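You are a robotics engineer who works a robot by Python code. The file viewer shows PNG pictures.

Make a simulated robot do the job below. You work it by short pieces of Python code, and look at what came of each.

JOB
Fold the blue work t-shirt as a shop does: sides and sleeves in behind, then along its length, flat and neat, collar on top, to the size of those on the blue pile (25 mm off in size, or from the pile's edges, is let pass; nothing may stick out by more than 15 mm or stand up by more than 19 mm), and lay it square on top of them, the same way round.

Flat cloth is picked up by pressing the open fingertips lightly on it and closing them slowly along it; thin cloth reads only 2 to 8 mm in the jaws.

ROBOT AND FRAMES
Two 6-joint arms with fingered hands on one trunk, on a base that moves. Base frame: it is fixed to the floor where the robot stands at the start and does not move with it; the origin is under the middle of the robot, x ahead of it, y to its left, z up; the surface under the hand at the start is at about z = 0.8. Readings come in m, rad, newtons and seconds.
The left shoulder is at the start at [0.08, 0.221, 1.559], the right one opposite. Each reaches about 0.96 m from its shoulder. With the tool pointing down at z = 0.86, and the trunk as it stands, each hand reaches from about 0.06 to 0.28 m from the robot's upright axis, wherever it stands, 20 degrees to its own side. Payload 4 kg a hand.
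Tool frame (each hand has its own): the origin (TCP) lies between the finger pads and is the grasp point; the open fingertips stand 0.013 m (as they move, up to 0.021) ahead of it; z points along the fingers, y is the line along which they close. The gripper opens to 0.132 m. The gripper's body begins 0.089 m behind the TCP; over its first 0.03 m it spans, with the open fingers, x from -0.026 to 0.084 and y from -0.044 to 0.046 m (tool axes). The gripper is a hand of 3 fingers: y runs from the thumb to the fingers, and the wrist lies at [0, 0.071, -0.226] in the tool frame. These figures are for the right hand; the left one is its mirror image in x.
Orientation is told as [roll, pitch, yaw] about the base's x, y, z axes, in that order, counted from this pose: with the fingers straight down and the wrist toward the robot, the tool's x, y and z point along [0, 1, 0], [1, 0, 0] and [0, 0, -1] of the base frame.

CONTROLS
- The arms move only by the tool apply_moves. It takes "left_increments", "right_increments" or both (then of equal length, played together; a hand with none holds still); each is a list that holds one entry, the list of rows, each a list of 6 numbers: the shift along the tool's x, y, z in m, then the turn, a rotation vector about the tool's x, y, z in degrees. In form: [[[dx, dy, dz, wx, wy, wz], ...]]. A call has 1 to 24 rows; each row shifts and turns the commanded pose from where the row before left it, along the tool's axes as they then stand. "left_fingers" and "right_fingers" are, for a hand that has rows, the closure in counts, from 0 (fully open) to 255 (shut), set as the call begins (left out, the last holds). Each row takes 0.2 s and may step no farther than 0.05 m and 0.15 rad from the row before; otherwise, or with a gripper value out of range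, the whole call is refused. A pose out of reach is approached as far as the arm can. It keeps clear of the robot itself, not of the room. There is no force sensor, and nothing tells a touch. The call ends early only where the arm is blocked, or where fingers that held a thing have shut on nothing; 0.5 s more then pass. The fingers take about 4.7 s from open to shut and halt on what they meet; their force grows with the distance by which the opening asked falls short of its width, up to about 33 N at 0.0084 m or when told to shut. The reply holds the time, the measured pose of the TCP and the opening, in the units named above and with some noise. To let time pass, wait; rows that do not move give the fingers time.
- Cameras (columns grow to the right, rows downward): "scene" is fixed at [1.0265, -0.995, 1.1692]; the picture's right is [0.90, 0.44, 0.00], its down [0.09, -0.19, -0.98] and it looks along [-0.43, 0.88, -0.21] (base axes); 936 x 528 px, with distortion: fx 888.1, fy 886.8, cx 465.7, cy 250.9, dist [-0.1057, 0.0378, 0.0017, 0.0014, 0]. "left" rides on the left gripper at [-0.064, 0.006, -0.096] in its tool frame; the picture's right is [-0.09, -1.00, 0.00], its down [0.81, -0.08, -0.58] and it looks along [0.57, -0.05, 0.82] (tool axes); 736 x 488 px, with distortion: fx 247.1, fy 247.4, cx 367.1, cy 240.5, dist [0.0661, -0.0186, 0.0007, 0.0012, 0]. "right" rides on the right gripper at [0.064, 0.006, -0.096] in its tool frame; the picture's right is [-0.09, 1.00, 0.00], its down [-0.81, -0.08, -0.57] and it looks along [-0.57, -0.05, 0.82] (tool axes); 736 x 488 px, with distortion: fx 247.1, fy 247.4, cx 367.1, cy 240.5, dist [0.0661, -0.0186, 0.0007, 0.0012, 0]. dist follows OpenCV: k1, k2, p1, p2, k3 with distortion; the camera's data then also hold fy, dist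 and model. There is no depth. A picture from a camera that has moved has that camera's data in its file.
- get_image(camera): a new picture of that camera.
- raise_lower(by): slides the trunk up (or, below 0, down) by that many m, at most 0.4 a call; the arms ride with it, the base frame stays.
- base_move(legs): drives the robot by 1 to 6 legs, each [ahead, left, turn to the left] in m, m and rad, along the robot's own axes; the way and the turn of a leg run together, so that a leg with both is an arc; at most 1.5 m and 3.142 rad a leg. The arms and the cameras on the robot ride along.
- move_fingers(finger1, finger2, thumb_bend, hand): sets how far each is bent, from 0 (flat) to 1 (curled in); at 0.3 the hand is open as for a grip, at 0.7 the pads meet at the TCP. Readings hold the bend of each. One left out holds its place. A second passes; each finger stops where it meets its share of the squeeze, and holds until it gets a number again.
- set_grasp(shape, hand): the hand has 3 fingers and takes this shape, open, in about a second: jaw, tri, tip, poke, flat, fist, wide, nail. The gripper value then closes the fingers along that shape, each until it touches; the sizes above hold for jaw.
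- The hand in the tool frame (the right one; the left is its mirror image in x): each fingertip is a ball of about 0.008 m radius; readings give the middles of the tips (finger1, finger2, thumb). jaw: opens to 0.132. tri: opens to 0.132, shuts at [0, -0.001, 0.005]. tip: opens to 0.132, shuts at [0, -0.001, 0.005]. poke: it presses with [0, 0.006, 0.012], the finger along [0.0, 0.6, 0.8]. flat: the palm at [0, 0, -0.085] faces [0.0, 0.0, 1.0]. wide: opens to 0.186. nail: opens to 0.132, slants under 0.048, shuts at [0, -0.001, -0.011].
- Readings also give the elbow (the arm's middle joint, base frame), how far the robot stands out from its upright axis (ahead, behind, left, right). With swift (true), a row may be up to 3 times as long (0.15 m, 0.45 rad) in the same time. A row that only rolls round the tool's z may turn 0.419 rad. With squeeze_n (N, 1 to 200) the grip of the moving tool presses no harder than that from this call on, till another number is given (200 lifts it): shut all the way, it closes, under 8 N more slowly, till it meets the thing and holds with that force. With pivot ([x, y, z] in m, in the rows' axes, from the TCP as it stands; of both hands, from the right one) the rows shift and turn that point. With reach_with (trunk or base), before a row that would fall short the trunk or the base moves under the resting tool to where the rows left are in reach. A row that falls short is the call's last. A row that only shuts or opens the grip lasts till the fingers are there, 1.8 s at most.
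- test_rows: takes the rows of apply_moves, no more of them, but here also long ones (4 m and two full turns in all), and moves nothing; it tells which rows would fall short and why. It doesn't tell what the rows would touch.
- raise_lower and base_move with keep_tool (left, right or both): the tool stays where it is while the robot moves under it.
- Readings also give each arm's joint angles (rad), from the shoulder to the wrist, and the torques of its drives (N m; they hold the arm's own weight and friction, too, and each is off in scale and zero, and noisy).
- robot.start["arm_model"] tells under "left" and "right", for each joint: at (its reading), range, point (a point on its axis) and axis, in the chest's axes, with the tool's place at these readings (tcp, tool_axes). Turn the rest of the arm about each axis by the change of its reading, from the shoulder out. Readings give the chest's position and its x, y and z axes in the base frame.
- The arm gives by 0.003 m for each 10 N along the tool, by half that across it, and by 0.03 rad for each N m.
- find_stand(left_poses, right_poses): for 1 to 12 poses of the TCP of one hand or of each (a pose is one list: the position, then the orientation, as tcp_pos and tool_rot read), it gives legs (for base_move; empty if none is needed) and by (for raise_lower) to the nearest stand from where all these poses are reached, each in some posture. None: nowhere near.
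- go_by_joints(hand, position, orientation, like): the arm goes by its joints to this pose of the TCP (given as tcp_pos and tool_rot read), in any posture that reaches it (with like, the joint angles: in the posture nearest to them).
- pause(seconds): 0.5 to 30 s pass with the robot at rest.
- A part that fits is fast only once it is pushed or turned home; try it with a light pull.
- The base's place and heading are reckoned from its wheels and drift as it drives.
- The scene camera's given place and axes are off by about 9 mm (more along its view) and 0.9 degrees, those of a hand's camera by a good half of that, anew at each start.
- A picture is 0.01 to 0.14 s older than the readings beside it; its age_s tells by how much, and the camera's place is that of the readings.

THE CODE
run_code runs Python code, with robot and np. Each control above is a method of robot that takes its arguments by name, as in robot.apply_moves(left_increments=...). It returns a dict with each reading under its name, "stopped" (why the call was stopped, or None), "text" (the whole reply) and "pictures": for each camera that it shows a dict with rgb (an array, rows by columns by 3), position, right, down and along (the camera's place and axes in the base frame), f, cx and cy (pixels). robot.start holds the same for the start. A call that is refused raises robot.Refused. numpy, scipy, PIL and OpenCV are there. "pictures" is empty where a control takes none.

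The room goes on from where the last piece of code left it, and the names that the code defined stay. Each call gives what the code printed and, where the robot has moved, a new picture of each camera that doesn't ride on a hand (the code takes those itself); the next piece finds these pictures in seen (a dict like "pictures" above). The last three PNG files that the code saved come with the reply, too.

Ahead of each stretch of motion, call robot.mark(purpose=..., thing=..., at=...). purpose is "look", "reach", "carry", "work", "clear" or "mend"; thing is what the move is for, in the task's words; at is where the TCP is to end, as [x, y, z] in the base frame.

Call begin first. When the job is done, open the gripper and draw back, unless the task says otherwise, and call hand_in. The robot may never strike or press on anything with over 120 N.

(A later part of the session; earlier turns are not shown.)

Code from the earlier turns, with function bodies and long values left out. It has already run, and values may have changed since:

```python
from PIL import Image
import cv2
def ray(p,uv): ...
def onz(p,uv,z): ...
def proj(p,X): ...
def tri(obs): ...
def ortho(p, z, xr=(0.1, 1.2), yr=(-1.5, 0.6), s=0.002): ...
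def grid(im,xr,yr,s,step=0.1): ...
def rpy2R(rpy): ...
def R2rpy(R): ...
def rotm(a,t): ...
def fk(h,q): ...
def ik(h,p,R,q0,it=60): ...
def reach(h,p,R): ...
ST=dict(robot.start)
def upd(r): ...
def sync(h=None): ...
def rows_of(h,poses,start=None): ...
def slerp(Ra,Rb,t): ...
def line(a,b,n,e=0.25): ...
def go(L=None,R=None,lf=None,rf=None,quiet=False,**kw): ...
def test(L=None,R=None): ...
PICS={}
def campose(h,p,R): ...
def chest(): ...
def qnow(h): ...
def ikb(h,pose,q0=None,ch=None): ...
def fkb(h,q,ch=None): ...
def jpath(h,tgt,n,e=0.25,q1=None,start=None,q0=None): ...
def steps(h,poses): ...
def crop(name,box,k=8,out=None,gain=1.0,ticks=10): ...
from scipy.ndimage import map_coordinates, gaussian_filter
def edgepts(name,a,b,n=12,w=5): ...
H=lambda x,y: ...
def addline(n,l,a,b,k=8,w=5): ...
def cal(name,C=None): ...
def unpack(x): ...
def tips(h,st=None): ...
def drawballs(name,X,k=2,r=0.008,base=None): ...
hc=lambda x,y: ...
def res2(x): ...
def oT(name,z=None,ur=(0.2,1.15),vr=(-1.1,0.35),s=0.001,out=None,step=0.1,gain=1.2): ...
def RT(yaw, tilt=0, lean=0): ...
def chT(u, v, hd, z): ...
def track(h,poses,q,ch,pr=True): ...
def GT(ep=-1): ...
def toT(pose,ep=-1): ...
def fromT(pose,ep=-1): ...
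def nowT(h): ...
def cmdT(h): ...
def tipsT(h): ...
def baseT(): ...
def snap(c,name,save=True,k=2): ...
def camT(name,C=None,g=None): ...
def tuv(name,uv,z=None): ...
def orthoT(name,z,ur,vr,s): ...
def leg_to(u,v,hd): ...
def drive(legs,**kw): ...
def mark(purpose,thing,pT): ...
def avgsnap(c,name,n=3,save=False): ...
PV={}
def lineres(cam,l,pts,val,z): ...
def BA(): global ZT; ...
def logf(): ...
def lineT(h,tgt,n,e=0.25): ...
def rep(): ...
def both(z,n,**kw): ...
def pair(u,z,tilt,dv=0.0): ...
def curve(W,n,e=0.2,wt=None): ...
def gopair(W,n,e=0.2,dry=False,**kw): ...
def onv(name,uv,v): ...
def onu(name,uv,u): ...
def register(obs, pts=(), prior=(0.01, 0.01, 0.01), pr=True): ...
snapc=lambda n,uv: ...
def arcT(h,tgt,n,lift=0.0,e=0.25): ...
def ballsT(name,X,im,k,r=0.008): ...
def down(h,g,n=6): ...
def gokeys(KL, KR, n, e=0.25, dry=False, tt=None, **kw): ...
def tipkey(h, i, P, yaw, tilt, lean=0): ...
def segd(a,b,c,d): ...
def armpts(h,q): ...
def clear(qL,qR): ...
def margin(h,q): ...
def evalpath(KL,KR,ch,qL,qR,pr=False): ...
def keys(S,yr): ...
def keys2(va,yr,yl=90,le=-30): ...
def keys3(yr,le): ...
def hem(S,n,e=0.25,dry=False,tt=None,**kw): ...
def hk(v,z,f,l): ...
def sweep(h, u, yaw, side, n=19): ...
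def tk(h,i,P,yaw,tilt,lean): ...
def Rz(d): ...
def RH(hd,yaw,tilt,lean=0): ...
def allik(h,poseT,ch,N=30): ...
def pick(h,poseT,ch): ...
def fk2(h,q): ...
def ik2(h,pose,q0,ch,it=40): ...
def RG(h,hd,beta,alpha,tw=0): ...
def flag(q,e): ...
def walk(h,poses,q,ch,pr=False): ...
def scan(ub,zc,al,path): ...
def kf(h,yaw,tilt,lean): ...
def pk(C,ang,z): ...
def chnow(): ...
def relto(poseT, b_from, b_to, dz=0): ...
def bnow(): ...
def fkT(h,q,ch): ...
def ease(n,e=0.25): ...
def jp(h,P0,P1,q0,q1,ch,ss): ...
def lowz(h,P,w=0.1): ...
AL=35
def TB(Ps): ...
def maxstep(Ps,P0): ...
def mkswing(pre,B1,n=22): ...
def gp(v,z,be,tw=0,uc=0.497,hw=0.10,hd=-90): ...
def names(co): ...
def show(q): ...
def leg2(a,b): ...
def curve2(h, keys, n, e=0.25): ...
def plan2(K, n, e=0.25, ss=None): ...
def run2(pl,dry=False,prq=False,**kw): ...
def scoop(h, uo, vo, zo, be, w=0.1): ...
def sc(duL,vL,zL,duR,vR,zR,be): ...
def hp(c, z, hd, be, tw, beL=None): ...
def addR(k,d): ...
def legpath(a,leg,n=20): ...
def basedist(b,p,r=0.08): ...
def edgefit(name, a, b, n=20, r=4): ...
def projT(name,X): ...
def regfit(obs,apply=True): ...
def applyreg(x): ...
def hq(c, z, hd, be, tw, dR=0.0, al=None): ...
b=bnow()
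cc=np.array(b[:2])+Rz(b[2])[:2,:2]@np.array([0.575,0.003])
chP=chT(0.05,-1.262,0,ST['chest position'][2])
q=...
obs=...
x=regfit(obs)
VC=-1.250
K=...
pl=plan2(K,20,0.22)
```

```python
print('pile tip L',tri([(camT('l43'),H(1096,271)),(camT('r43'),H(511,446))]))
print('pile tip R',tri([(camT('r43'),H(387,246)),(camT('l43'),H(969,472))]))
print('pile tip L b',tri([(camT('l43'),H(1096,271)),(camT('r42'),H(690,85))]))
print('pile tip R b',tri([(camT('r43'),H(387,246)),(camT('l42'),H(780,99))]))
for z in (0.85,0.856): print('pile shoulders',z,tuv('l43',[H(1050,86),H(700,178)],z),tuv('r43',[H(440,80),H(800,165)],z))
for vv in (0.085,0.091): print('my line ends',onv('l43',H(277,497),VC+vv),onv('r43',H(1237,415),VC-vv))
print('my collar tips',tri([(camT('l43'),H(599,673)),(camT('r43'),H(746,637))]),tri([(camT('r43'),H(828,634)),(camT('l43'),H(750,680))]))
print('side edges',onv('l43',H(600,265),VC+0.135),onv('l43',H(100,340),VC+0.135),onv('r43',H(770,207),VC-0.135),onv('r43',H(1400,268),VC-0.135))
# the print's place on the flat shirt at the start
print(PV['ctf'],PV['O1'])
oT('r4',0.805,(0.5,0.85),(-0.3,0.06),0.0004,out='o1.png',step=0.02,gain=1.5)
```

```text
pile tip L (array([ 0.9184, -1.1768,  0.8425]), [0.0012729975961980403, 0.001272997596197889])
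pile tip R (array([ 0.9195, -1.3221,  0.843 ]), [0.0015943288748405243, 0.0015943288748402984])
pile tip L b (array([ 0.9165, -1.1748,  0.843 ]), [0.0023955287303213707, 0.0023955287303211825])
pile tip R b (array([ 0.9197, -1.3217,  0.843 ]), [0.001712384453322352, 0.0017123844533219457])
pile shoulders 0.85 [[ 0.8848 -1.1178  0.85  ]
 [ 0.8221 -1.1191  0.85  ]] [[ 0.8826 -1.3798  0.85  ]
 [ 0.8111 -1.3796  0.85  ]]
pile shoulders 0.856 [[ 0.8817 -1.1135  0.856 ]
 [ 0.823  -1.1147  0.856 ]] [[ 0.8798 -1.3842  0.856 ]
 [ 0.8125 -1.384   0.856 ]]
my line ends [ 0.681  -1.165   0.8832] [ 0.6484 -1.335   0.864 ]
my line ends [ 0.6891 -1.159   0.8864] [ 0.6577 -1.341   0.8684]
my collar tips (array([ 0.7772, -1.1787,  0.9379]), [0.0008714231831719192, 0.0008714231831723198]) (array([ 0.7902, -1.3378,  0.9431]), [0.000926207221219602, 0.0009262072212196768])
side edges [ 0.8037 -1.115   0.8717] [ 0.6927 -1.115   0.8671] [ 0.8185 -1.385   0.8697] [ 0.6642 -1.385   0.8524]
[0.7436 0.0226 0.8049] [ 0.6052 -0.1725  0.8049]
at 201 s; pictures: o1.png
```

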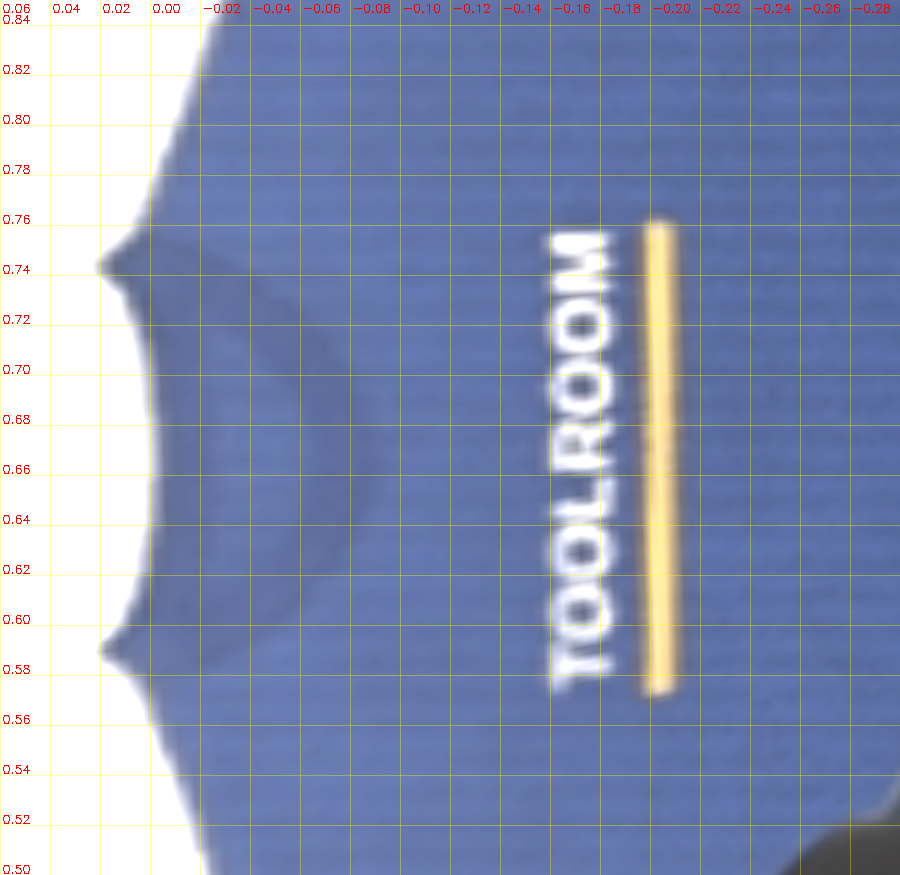

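```python
pl=plan2([hq((0.8255,VC+0.001),0.901,0,5,15,dR=0.002)],3,0.4)
mark('carry','blue work t-shirt: lay it on the blue pile',(0.826,VC,0.901))
if run2(pl):
    mark('clear','blue work t-shirt: let go of its shoulders',(0.826,VC,0.901))
    for h in ('left','right'):
        upd(robot.move_fingers(thumb_bend=0.25,hand=h))
    print(ST['stopped']); rep()
    for h in ('left','right'):
        p,R=nowT(h); print(h,((np.array(tipsT(h))-p)@R).round(4).tolist())
    avgsnap('left','l44',4,True); avgsnap('right','r44',4,True)
```

```text
steps [(0.004, 0.008), (0.004, 0.008)]
every row is in reach
left fingertips at the last pose, as now bent (base frame): [[1.081, -0.853, 0.889], [1.081, -0.873, 0.902], [1.101, -0.861, 0.899]]
right fingertips at the last pose, as now bent (base frame): [[1.148, -1.07, 0.889], [1.137, -1.053, 0.902], [1.161, -1.052, 0.9]]
t 202.3 stopped None
None
left cmd [ 0.8255 -1.1435  0.901 ] now [ 0.8251 -1.1432  0.9011] w 0.0673 tipz [0.8909 0.9038 0.9058] bend [0.73, 0.73, 0.19] tq [-0.04, 17.99, -0.69, 6.9, 1.02, 0.26, 0.16]
right cmd [ 0.8275 -1.3545  0.901 ] now [ 0.8277 -1.3542  0.9017] w 0.0583 tipz [0.8943 0.9081 0.9064] bend [0.76, 0.76, 0.28] tq [-0.15, 35.29, -1.18, 10.71, 0.66, 0.43, -0.01]
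left [[-0.0121, 0.0011, 0.0041], [0.0116, 0.001, 0.0045], [0.0005, -0.0801, 0.0028]]
right [[0.012, -0.0059, 0.0016], [-0.0123, -0.005, 0.001], [-0.0003, -0.0778, 0.0027]]
at 206 s; pictures: scene, l44.png, r44.png
```

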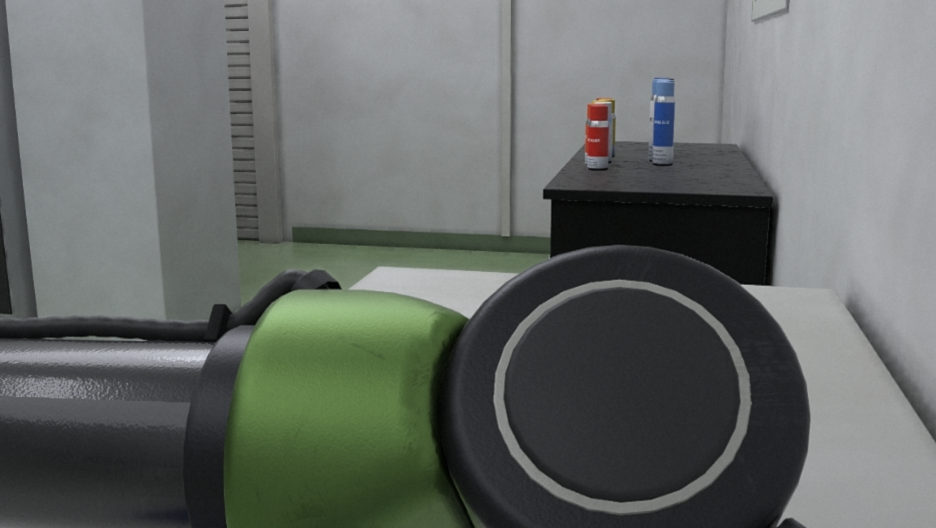

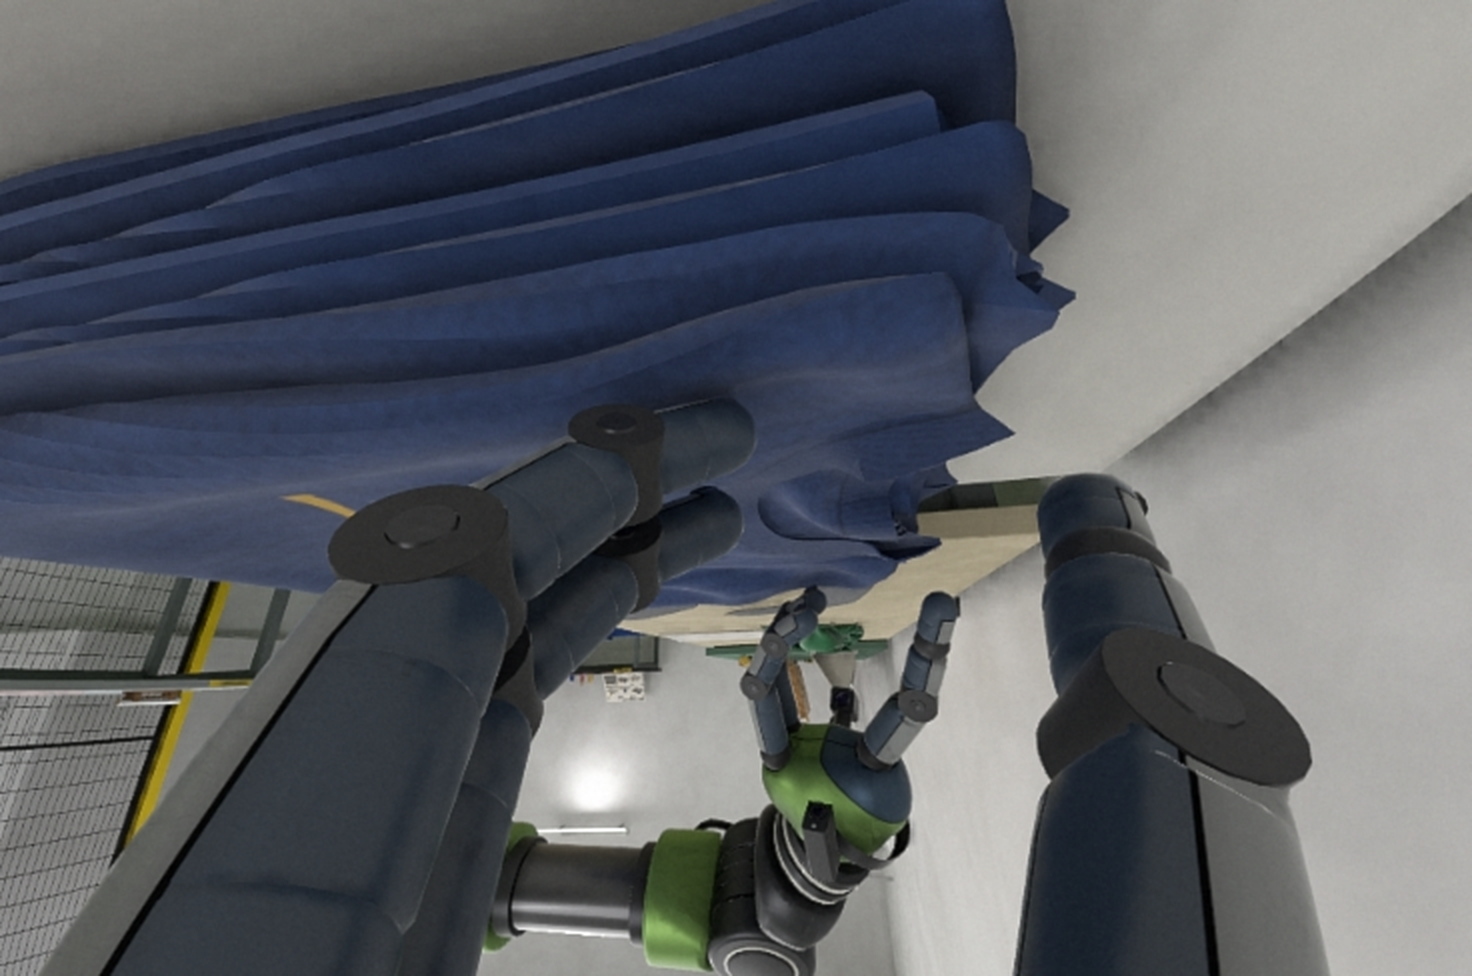

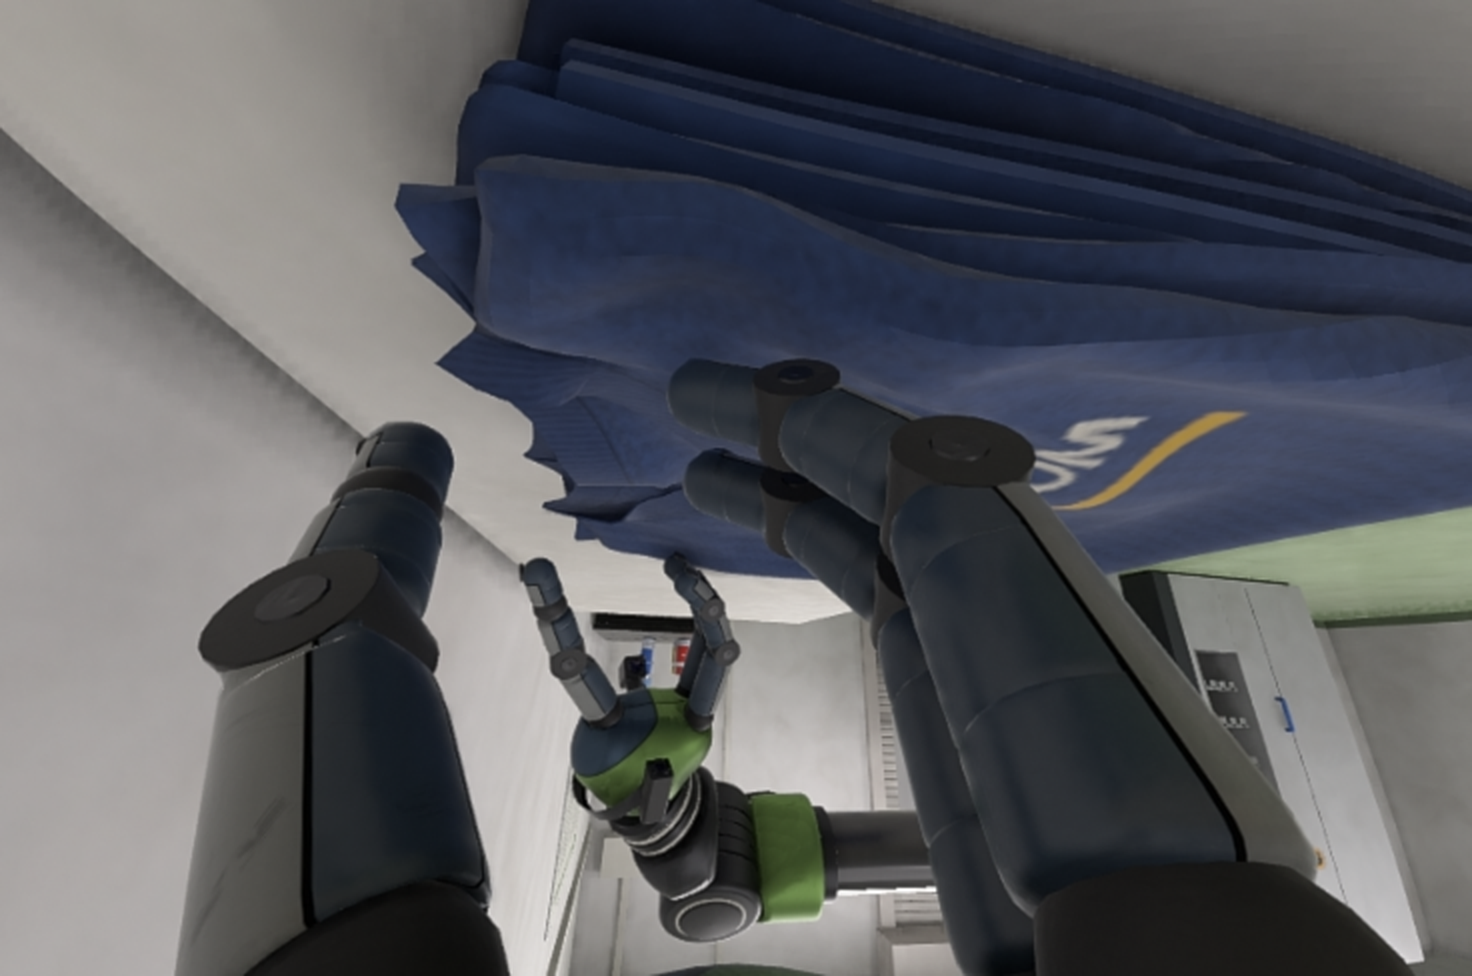

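```python
print('my tip L',tri([(camT('l44'),H(1015,433)),(camT('r44'),H(542,507))]))
print('my tip R',tri([(camT('r44'),H(434,363)),(camT('l44'),H(941,545))]))
print('pile tip L',tri([(camT('l44'),H(1076,294)),(camT('r44'),H(524,455))]))
for z in (0.86,0.87,0.88):
    print(z,'L hem',tuv('l44',[H(995,222),H(1042,265),H(1060,315)],z)[:,:2].round(3).tolist(),'L sh',tuv('l44',[H(950,275)],z)[:,:2].round(3).tolist(),'R hem',tuv('r44',[H(401,185),H(395,205),H(410,263)],z)[:,:2].round(3).tolist(),'R sh',tuv('r44',[H(478,168)],z)[:,:2].round(3).tolist())
crop('l44',(330,80,560,320),4,out='c1.png',gain=1.9)
crop('r44',(180,50,430,300),4,out='c2.png',gain=2.0)
```

```text
my tip L (array([ 0.9008, -1.1907,  0.8759]), [0.0011043603275081631, 0.0011043603275082301])
my tip R (array([ 0.9054, -1.3245,  0.8765]), [0.0011495713439843385, 0.0011495713439842257])
pile tip L (array([ 0.9185, -1.1767,  0.8427]), [0.0013972523035067485, 0.0013972523035069612])
0.86 L hem [[0.883, -1.129], [0.896, -1.143], [0.906, -1.162]] L sh [[0.877, -1.141]] R hem [[0.899, -1.366], [0.903, -1.36], [0.907, -1.343]] R sh [[0.883, -1.373]]
0.87 L hem [[0.878, -1.119], [0.889, -1.131], [0.898, -1.147]] L sh [[0.873, -1.13]] R hem [[0.893, -1.376], [0.896, -1.371], [0.9, -1.355]] R sh [[0.879, -1.382]]
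0.88 L hem [[0.873, -1.109], [0.883, -1.119], [0.891, -1.133]] L sh [[0.869, -1.118]] R hem [[0.887, -1.385], [0.89, -1.381], [0.893, -1.368]] R sh [[0.874, -1.391]]
at 206 s; pictures: c1.png, c2.png
```

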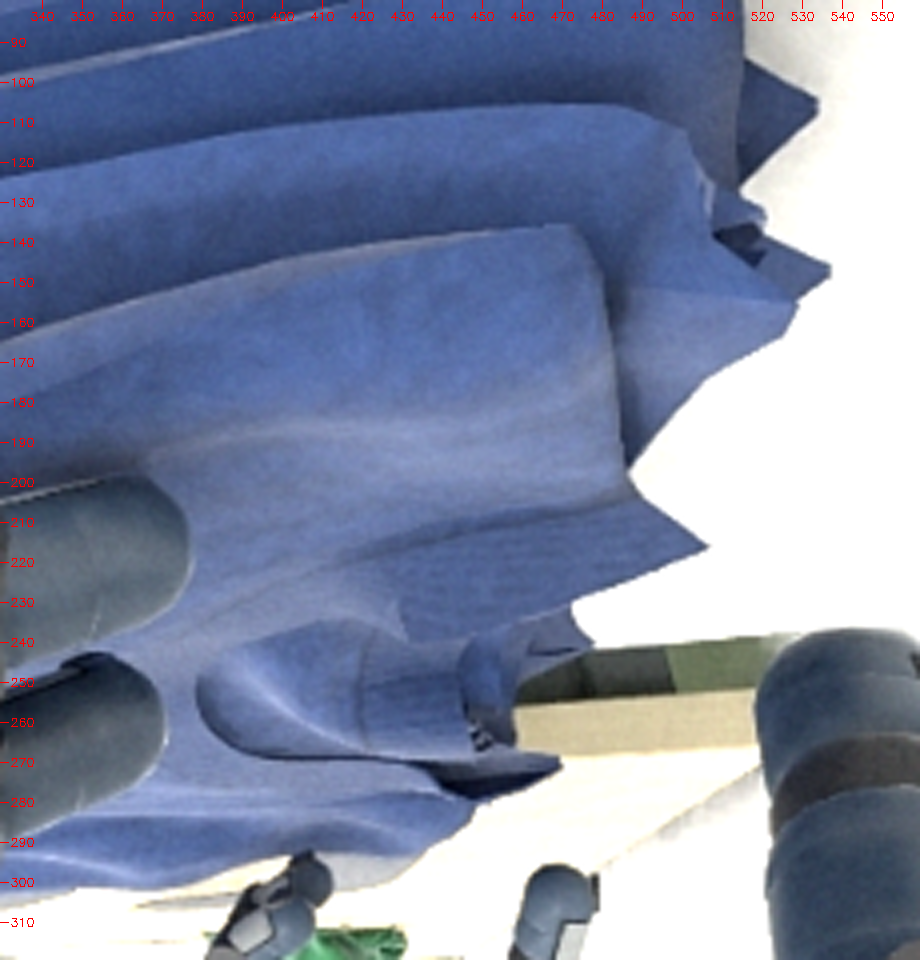

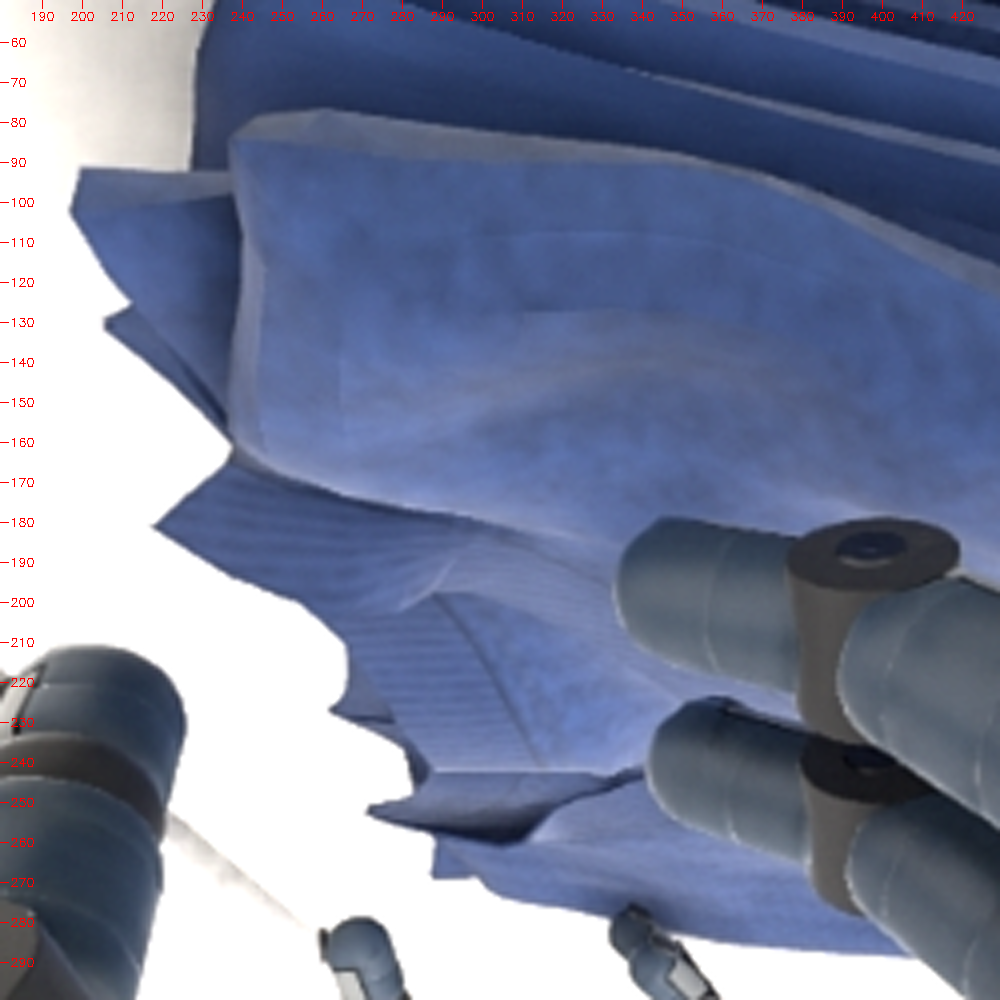

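```python
def camAt(h,pose):
    # the hand camera's data for a planned tool pose (table frame)
    n={'left':'l44','right':'r44'}[h]; c=dict(camT(n)); p0,R0_=NOW44[h]; Rd=pose[1]@R0_.T
    c['position']=pose[0]+Rd@(np.array(c['position'])-p0)
    for k in ('right','down','along'): c[k]=Rd@np.array(c[k])
    return c
NOW44={h:nowT(h) for h in ('left','right')}
print(camT('l44').keys())
def hv(u,hw,z,be,tw,al): return {'left':(np.array([u,VC+hw,z]),RG('left',0,be,al,tw)),'right':(np.array([u,VC-hw,z]),RG('right',0,be,al,tw))}
CORN=np.array([[0.56,VC+0.14,0.86],[0.56,VC-0.14,0.86],[0.91,VC+0.14,0.86],[0.91,VC-0.14,0.86]])
c_=chnow()
for cand in [(0.72,0.12,1.04,15,20,15),(0.72,0.11,1.08,15,22,15),(0.72,0.12,1.06,20,20,20),(0.72,0.10,1.05,12,25,5),(0.72,0.15,1.03,15,22,20),(0.70,0.13,1.10,20,25,15)]:
    k=hv(*cand); q,e=ik2('right',k['right'],qnow('right'),c_); qq,ee=ik2('left',k['left'],qnow('left'),c_)
    print(cand,flag(q,e),flag(qq,ee),np.round(proj(camAt('right',k['right']),CORN)).astype(int).tolist())
```

```text
dict_keys(['position', 'right', 'down', 'along', 'f', 'cx', 'cy', 'fy', 'dist', 'model', 'age_s', 'rgb', 'tcp', 'Rt', 'cam', 'base', 'ep', 'tipsl', 'tipsr'])
(0.72, 0.12, 1.04, 15, 20, 15) -0.07  0.53  1.81  0.37 -1.45  3.02 ! -0.02  0.52  1.82  0.40 -1.46  3.00 ! [[440, 285], [597, 129], [245, 215], [202, -28]]
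(0.72, 0.11, 1.08, 15, 22, 15) -0.08  0.61  1.82  0.38 -1.54  3.04 ! -0.04  0.60  1.84  0.40 -1.55  3.02 ! [[437, 266], [585, 109], [252, 194], [230, -52]]
(0.72, 0.12, 1.06, 20, 20, 20) -0.03  0.52  1.85  0.47 -1.42  3.02 !  0.01  0.52  1.86  0.50 -1.43  3.00 ! [[446, 269], [619, 117], [263, 189], [234, -58]]
(0.72, 0.1, 1.05, 12, 25, 5) -0.17  0.57  1.80  0.22 -1.51  2.95   -0.13  0.56  1.82  0.24 -1.53  2.93   [[429, 307], [574, 147], [228, 226], [222, -17]]
(0.72, 0.15, 1.03, 15, 22, 20)  0.03  0.53  1.76  0.54 -1.46  2.95    0.08  0.53  1.77  0.56 -1.48  2.93   [[422, 281], [564, 157], [234, 213], [184, -16]]
(0.7, 0.13, 1.1, 20, 25, 15) -0.04  0.57  1.95  0.44 -1.57  2.97    0.01  0.56  1.96  0.47 -1.58  2.95   [[422, 270], [554, 137], [256, 186], [256, -28]]
at 206 s; pictures: none, as the robot has not moved
```

```python
K=[hv(0.822,0.109,0.935,8,16,34),hv(0.79,0.125,1.0,14,19,27),hv(0.745,0.14,1.055,18,23,20)]
pl=plan2(K,11,0.25)
mark('clear','blue work t-shirt: draw back and check it',(0.745,VC,1.055))
if run2(pl,prq=True,lf=0,rf=0,squeeze_n=200): pass
print(ST['stopped']); rep()
avgsnap('left','l45',5,True); avgsnap('right','r45',5,True)
```

```text
steps [(0.02, 0.052), (0.02, 0.052)]
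[ 0.825 -1.143  0.908]  0.06  0.83  0.80  0.79 -1.06  2.81   | [ 0.827 -1.355  0.908]  0.02  0.84  0.77  0.79 -1.03  2.83  
[ 0.824 -1.142  0.922]  0.06  0.80  0.89  0.78 -1.09  2.84   | [ 0.825 -1.357  0.922]  0.03  0.82  0.86  0.77 -1.06  2.85  
[ 0.821 -1.14   0.941]  0.06  0.78  1.00  0.75 -1.13  2.87   | [ 0.82  -1.36   0.941]  0.03  0.78  0.99  0.74 -1.11  2.88  
[ 0.814 -1.136  0.96 ]  0.06  0.74  1.12  0.71 -1.17  2.89   | [ 0.813 -1.364  0.96 ]  0.02  0.74  1.11  0.70 -1.15  2.91  
[ 0.804 -1.132  0.977]  0.06  0.71  1.24  0.68 -1.22  2.91   | [ 0.804 -1.369  0.977]  0.02  0.71  1.23  0.66 -1.20  2.93  
[ 0.794 -1.127  0.994]  0.06  0.67  1.35  0.65 -1.27  2.92   | [ 0.794 -1.373  0.994]  0.02  0.68  1.35  0.63 -1.25  2.94  
[ 0.783 -1.122  1.01 ]  0.06  0.65  1.45  0.62 -1.31  2.92   | [ 0.783 -1.378  1.01 ]  0.02  0.66  1.44  0.60 -1.29  2.94  
[ 0.771 -1.118  1.026]  0.06  0.63  1.55  0.60 -1.36  2.92   | [ 0.771 -1.382  1.026]  0.02  0.64  1.54  0.58 -1.34  2.94  
[ 0.759 -1.114  1.041]  0.06  0.61  1.63  0.58 -1.40  2.92   | [ 0.759 -1.386  1.041]  0.02  0.62  1.63  0.56 -1.39  2.94  
[ 0.749 -1.111  1.051]  0.06  0.60  1.69  0.56 -1.43  2.92   | [ 0.749 -1.389  1.051]  0.01  0.60  1.69  0.54 -1.42  2.94  
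[ 0.745 -1.11   1.055]  0.06  0.59  1.72  0.56 -1.45  2.92   | [ 0.745 -1.39   1.055]  0.01  0.60  1.71  0.54 -1.43  2.94  
every row is in reach
left fingertips at the last pose, as now bent (base frame): [[1.005, -0.839, 1.049], [1.001, -0.862, 1.054], [1.079, -0.86, 1.077]]
right fingertips at the last pose, as now bent (base frame): [[1.094, -1.122, 1.054], [1.078, -1.105, 1.059], [1.139, -1.068, 1.075]]
t 209.0 stopped None
None
left cmd [ 0.745 -1.11   1.055] now [ 0.7439 -1.1102  1.0556] w 0.1313 tipz [1.0273 1.0325 1.0733] bend [0.3, 0.3, 0.3] tq [0.46, 15.15, -0.37, 5.69, 0.83, 0.87, 0.15]
right cmd [ 0.745 -1.39   1.055] now [ 0.7436 -1.3892  1.0559] w 0.132 tipz [1.0262 1.0312 1.074 ] bend [0.3, 0.3, 0.3] tq [0.1, 29.32, -1.18, 9.97, 0.29, 0.78, 0.02]
at 209 s; pictures: scene, l45.png, r45.png
```

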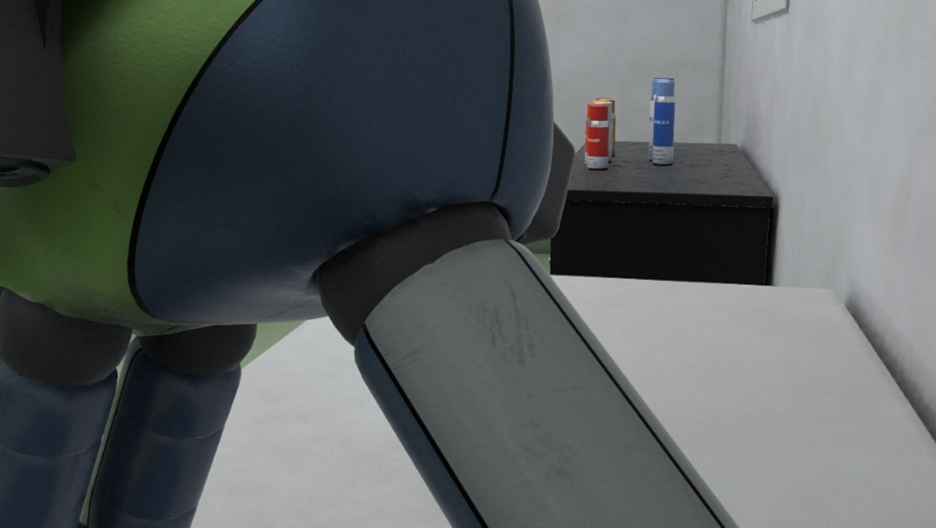

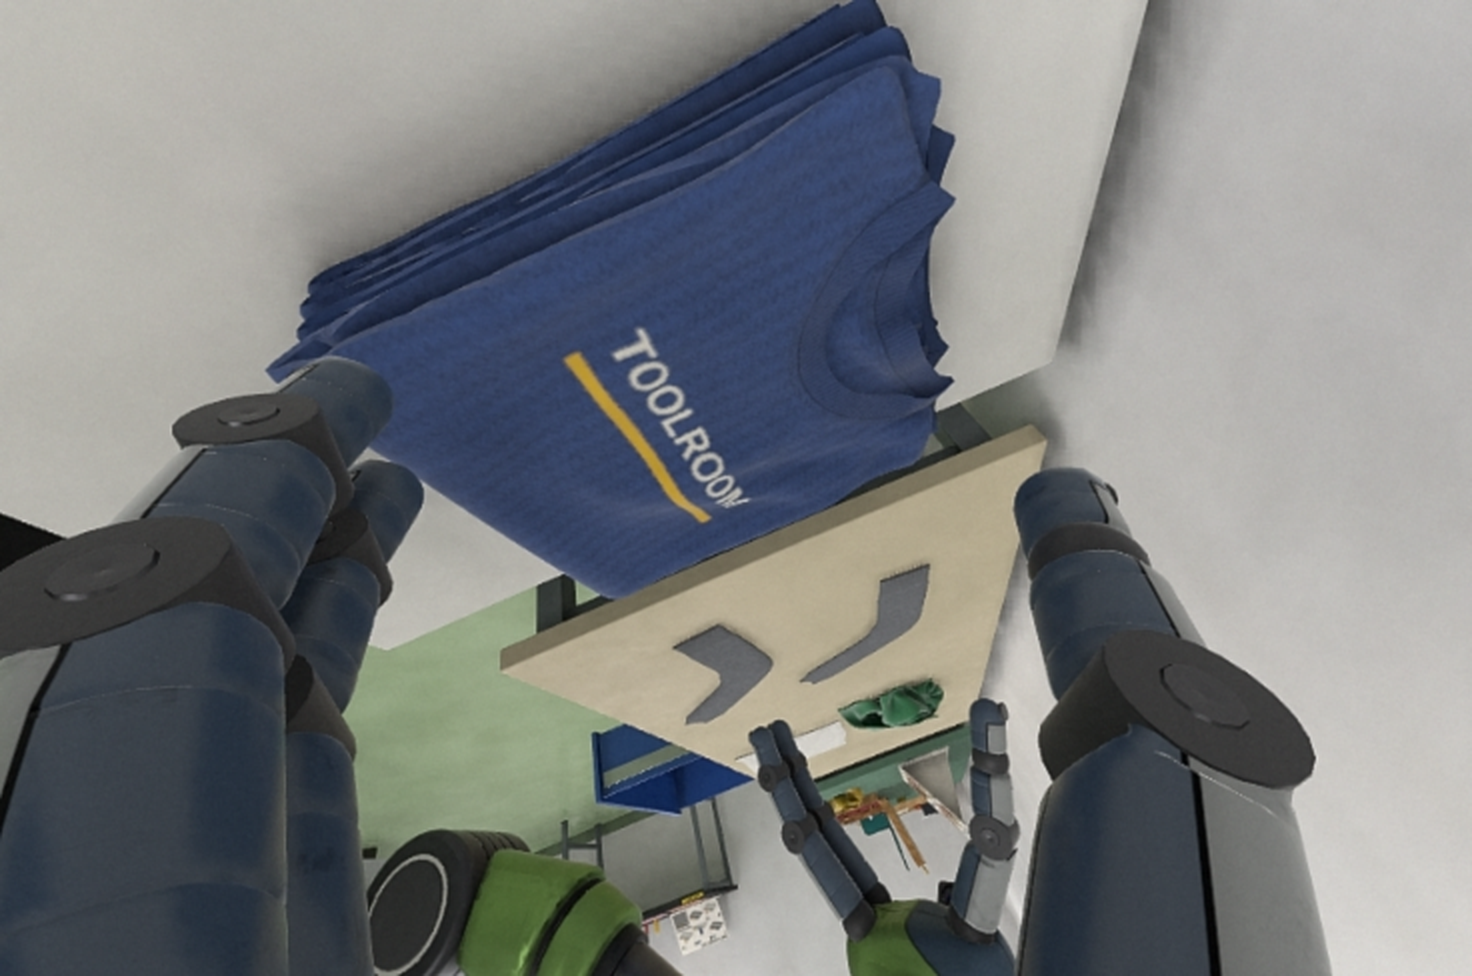

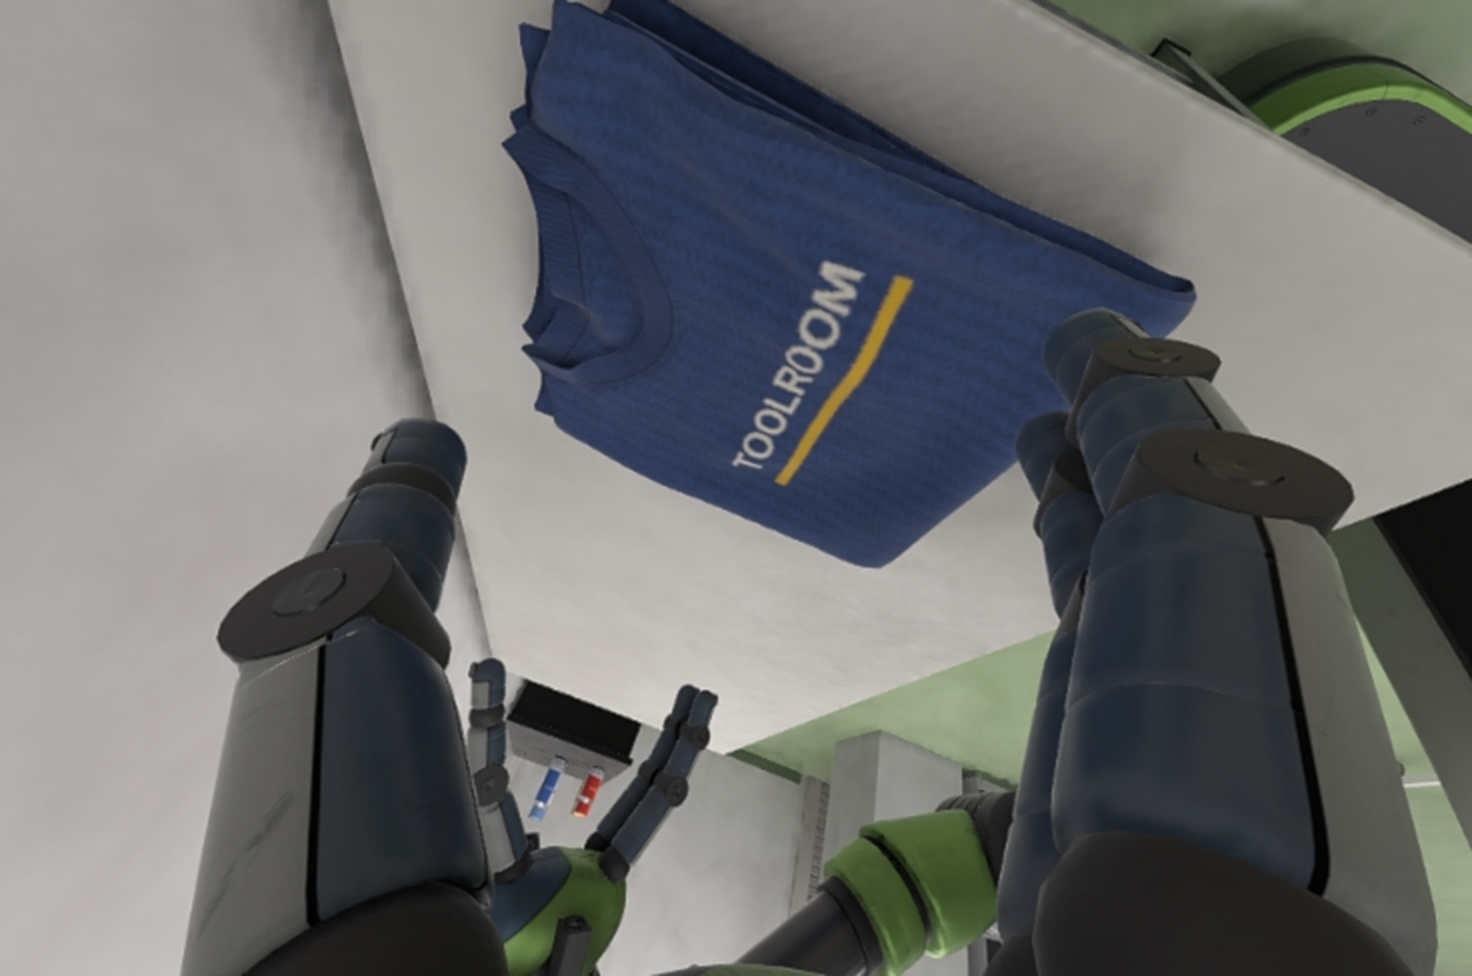

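```python
def T2(a,b,n1='l45',n2='r45'):
    X,e=tri([(camT(n1),H(*a)),(camT(n2),H(*b))]); return X.round(4).tolist(),round(float(e[0])*1000,1)
print('line L',T2((571,357),(781,483)),'line R',T2((707,519),(904,280)))
print('tip L',T2((955,200),(523,347)),'tip R',T2((953,381),(501,145)))
print('pile tip L',T2((955,137),(522,327)),'pile tip R',T2((948,347),(510,115)))
print('hem L',T2((941,80),(535,406)))
print('front neck',T2((826,358),(643,315)),T2((798,365),(674,320)))
oT('l45',0.875,(0.5,0.97),(-1.45,-1.05),0.0004,out='o1.png',step=0.02,gain=1.7)
oT('r45',0.875,(0.5,0.97),(-1.45,-1.05),0.0004,out='o2.png',step=0.02,gain=1.9)
```

```text
line L ([0.6822, -1.1723, 0.8799], 1.0) line R ([0.6916, -1.354, 0.8792], 1.6)
tip L ([0.9, -1.1893, 0.8762], 1.9) tip R ([0.9046, -1.3229, 0.8773], 0.9)
pile tip L ([0.918, -1.1756, 0.8445], 1.4) pile tip R ([0.9187, -1.3217, 0.8446], 1.5)
hem L ([0.8901, -1.1326, 0.8783], 1.6)
front neck ([0.8195, -1.2576, 0.8693], 0.8) ([0.8012, -1.2589, 0.8623], 1.3)
at 209 s; pictures: o1.png, o2.png
```

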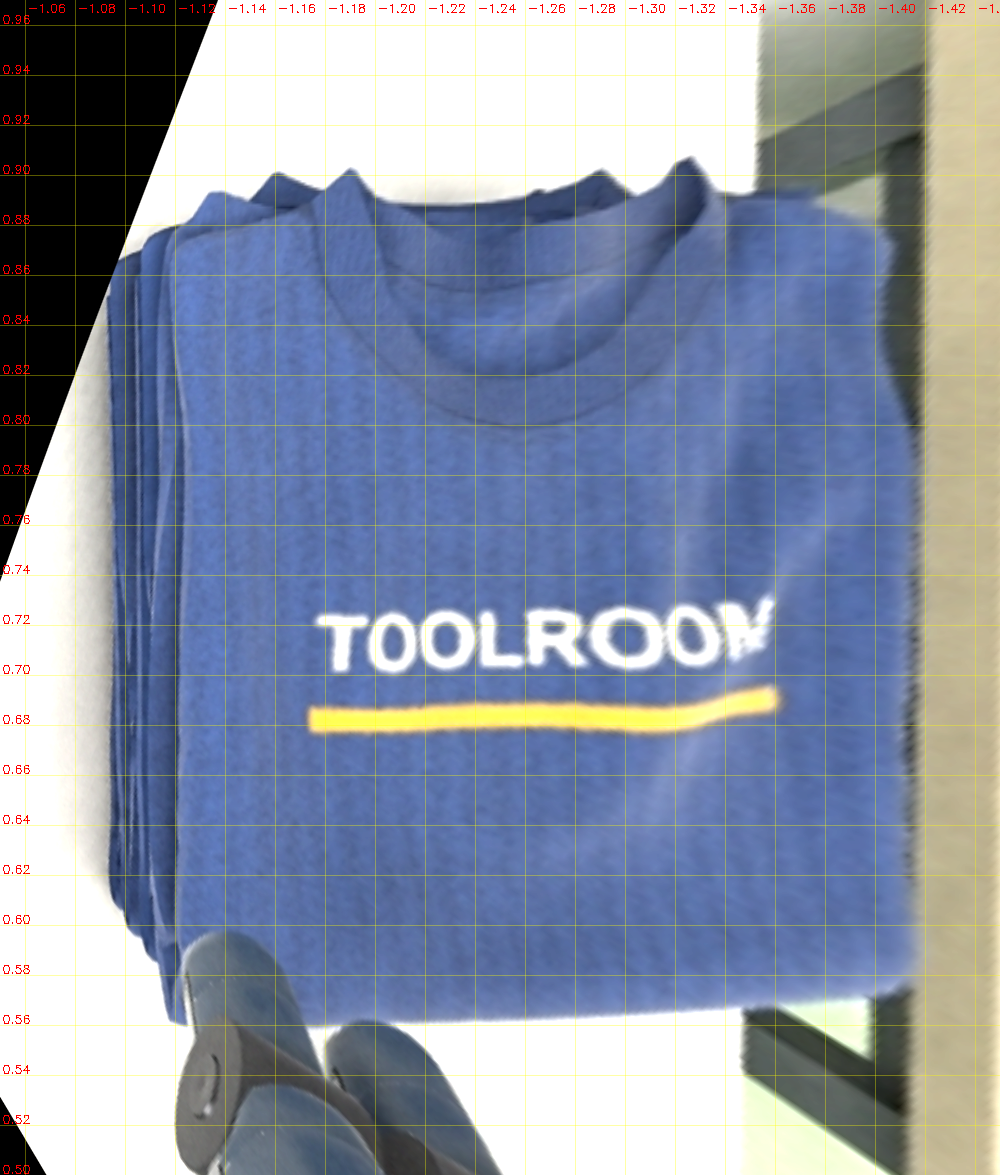

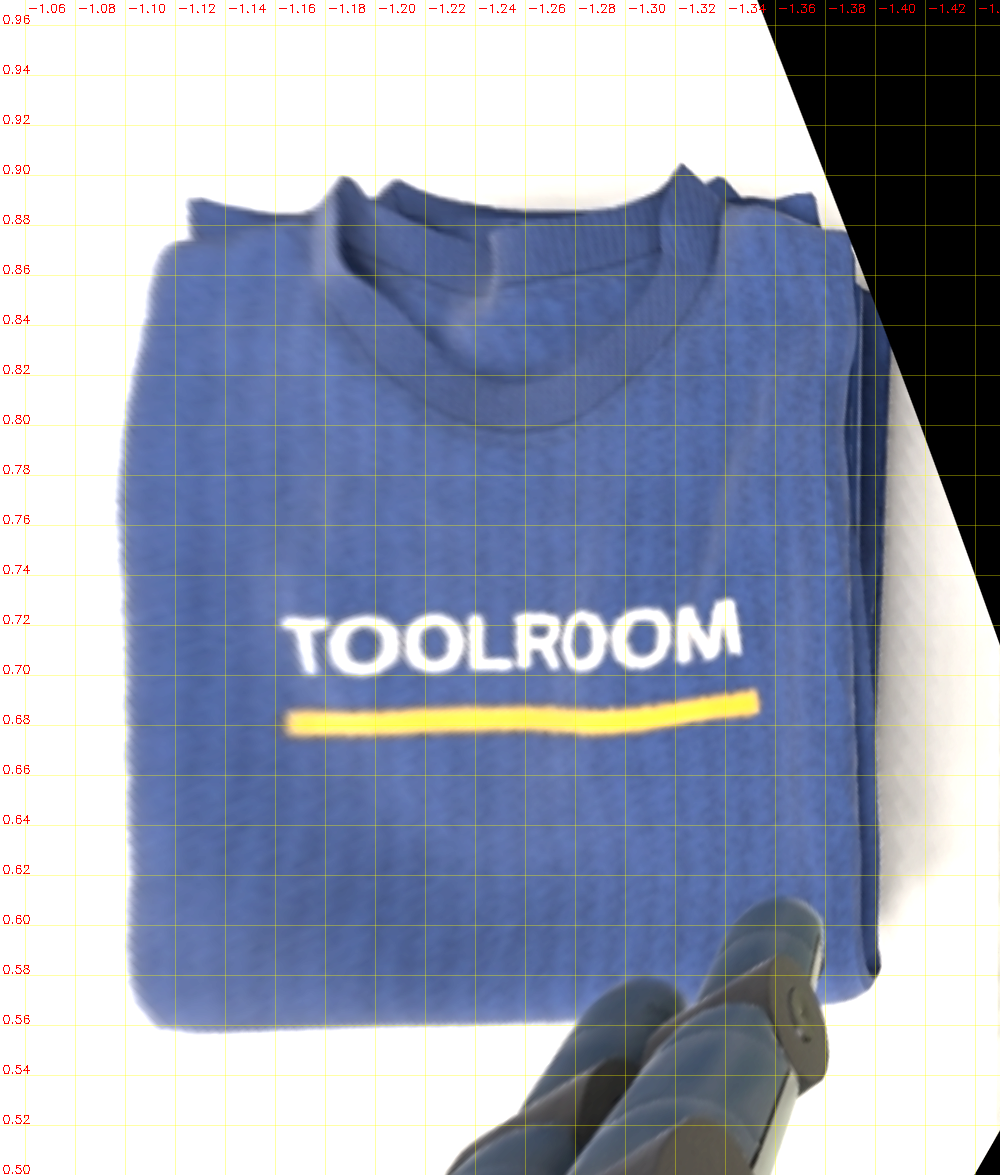

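```python
print('right side silhouette'); print(np.array([onv('l44',H(*p),-1.38) for p in [(3,555),(150,573),(320,592),(700,604),(760,598),(830,603),(870,587)]]))
print('left side silhouette'); print(np.array([onv('r44',H(*p),-1.128) for p in [(1470,508),(1320,533),(1150,567),(800,578),(730,572),(650,555),(600,540)]]))
print(camT('l44')['position'],camT('r44')['position'])
avgsnap('left','l45',24); avgsnap('right','r45',24)
from scipy.ndimage import uniform_filter
def orth(name,z,U,V,du=0):
    X=np.stack([U+du,V,np.full_like(U,z)],-1).reshape(-1,3); P=np.array(proj(camT(name),X)).reshape(U.shape+(2,)).astype(np.float32)
    g=np.asarray(PICS[name]['rgb']).astype(np.float32).sum(2)
    return cv2.remap(np.log(g+10),P[...,0],P[...,1],cv2.INTER_CUBIC)
def hmap(n1,n2,du=0.0012,zs=np.arange(0.852,0.906,0.0015),w=9):
    us=np.arange(0.93,0.54,-0.001); vs=np.arange(-1.09,-1.42,-0.001); V,U=np.meshgrid(vs,us); C=[]
    for z in zs:
        a=orth(n1,z,U,V,du); b=orth(n2,z,U,V,-du)
        a=gaussian_filter(a,0.8)-gaussian_filter(a,4); b=gaussian_filter(b,0.8)-gaussian_filter(b,4)
        C.append(gaussian_filter(a*b,(w,w/2))/np.sqrt(gaussian_filter(a*a,(w,w/2))*gaussian_filter(b*b,(w,w/2))+1e-12))
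    C=np.array(C); return us,vs,zs,C
us,vs,zs,C=hmap('l45','r45')
Zm=zs[C.argmax(0)]; Q=C.max(0)
im=cv2.applyColorMap(np.clip((Zm-0.852)/0.054*255,0,255).astype(np.uint8),cv2.COLORMAP_JET)[...,::-1].copy(); im[Q<0.35]//=3
Image.fromarray(im).resize((im.shape[1]*3,im.shape[0]*3),0).save('h.png'); print(np.median(Q))
```

```text
right side silhouette
[[ 0.1146 -1.38    0.8013]
 [ 0.2926 -1.38    0.8318]
 [ 0.4603 -1.38    0.8607]
 [ 0.76   -1.38    0.892 ]
 [ 0.8009 -1.38    0.8908]
 [ 0.8457 -1.38    0.8967]
 [ 0.8718 -1.38    0.8883]]
left side silhouette
[[ 0.1124 -1.128   0.7807]
 [ 0.295  -1.128   0.8201]
 [ 0.4646 -1.128   0.8621]
 [ 0.7402 -1.128   0.8916]
 [ 0.7886 -1.128   0.891 ]
 [ 0.842  -1.128   0.8836]
 [ 0.8747 -1.128   0.8762]]
[ 0.8446 -1.0491  0.939 ] [ 0.8437 -1.4535  0.9495]
0.55631155
at 209 s; pictures: h.png
```

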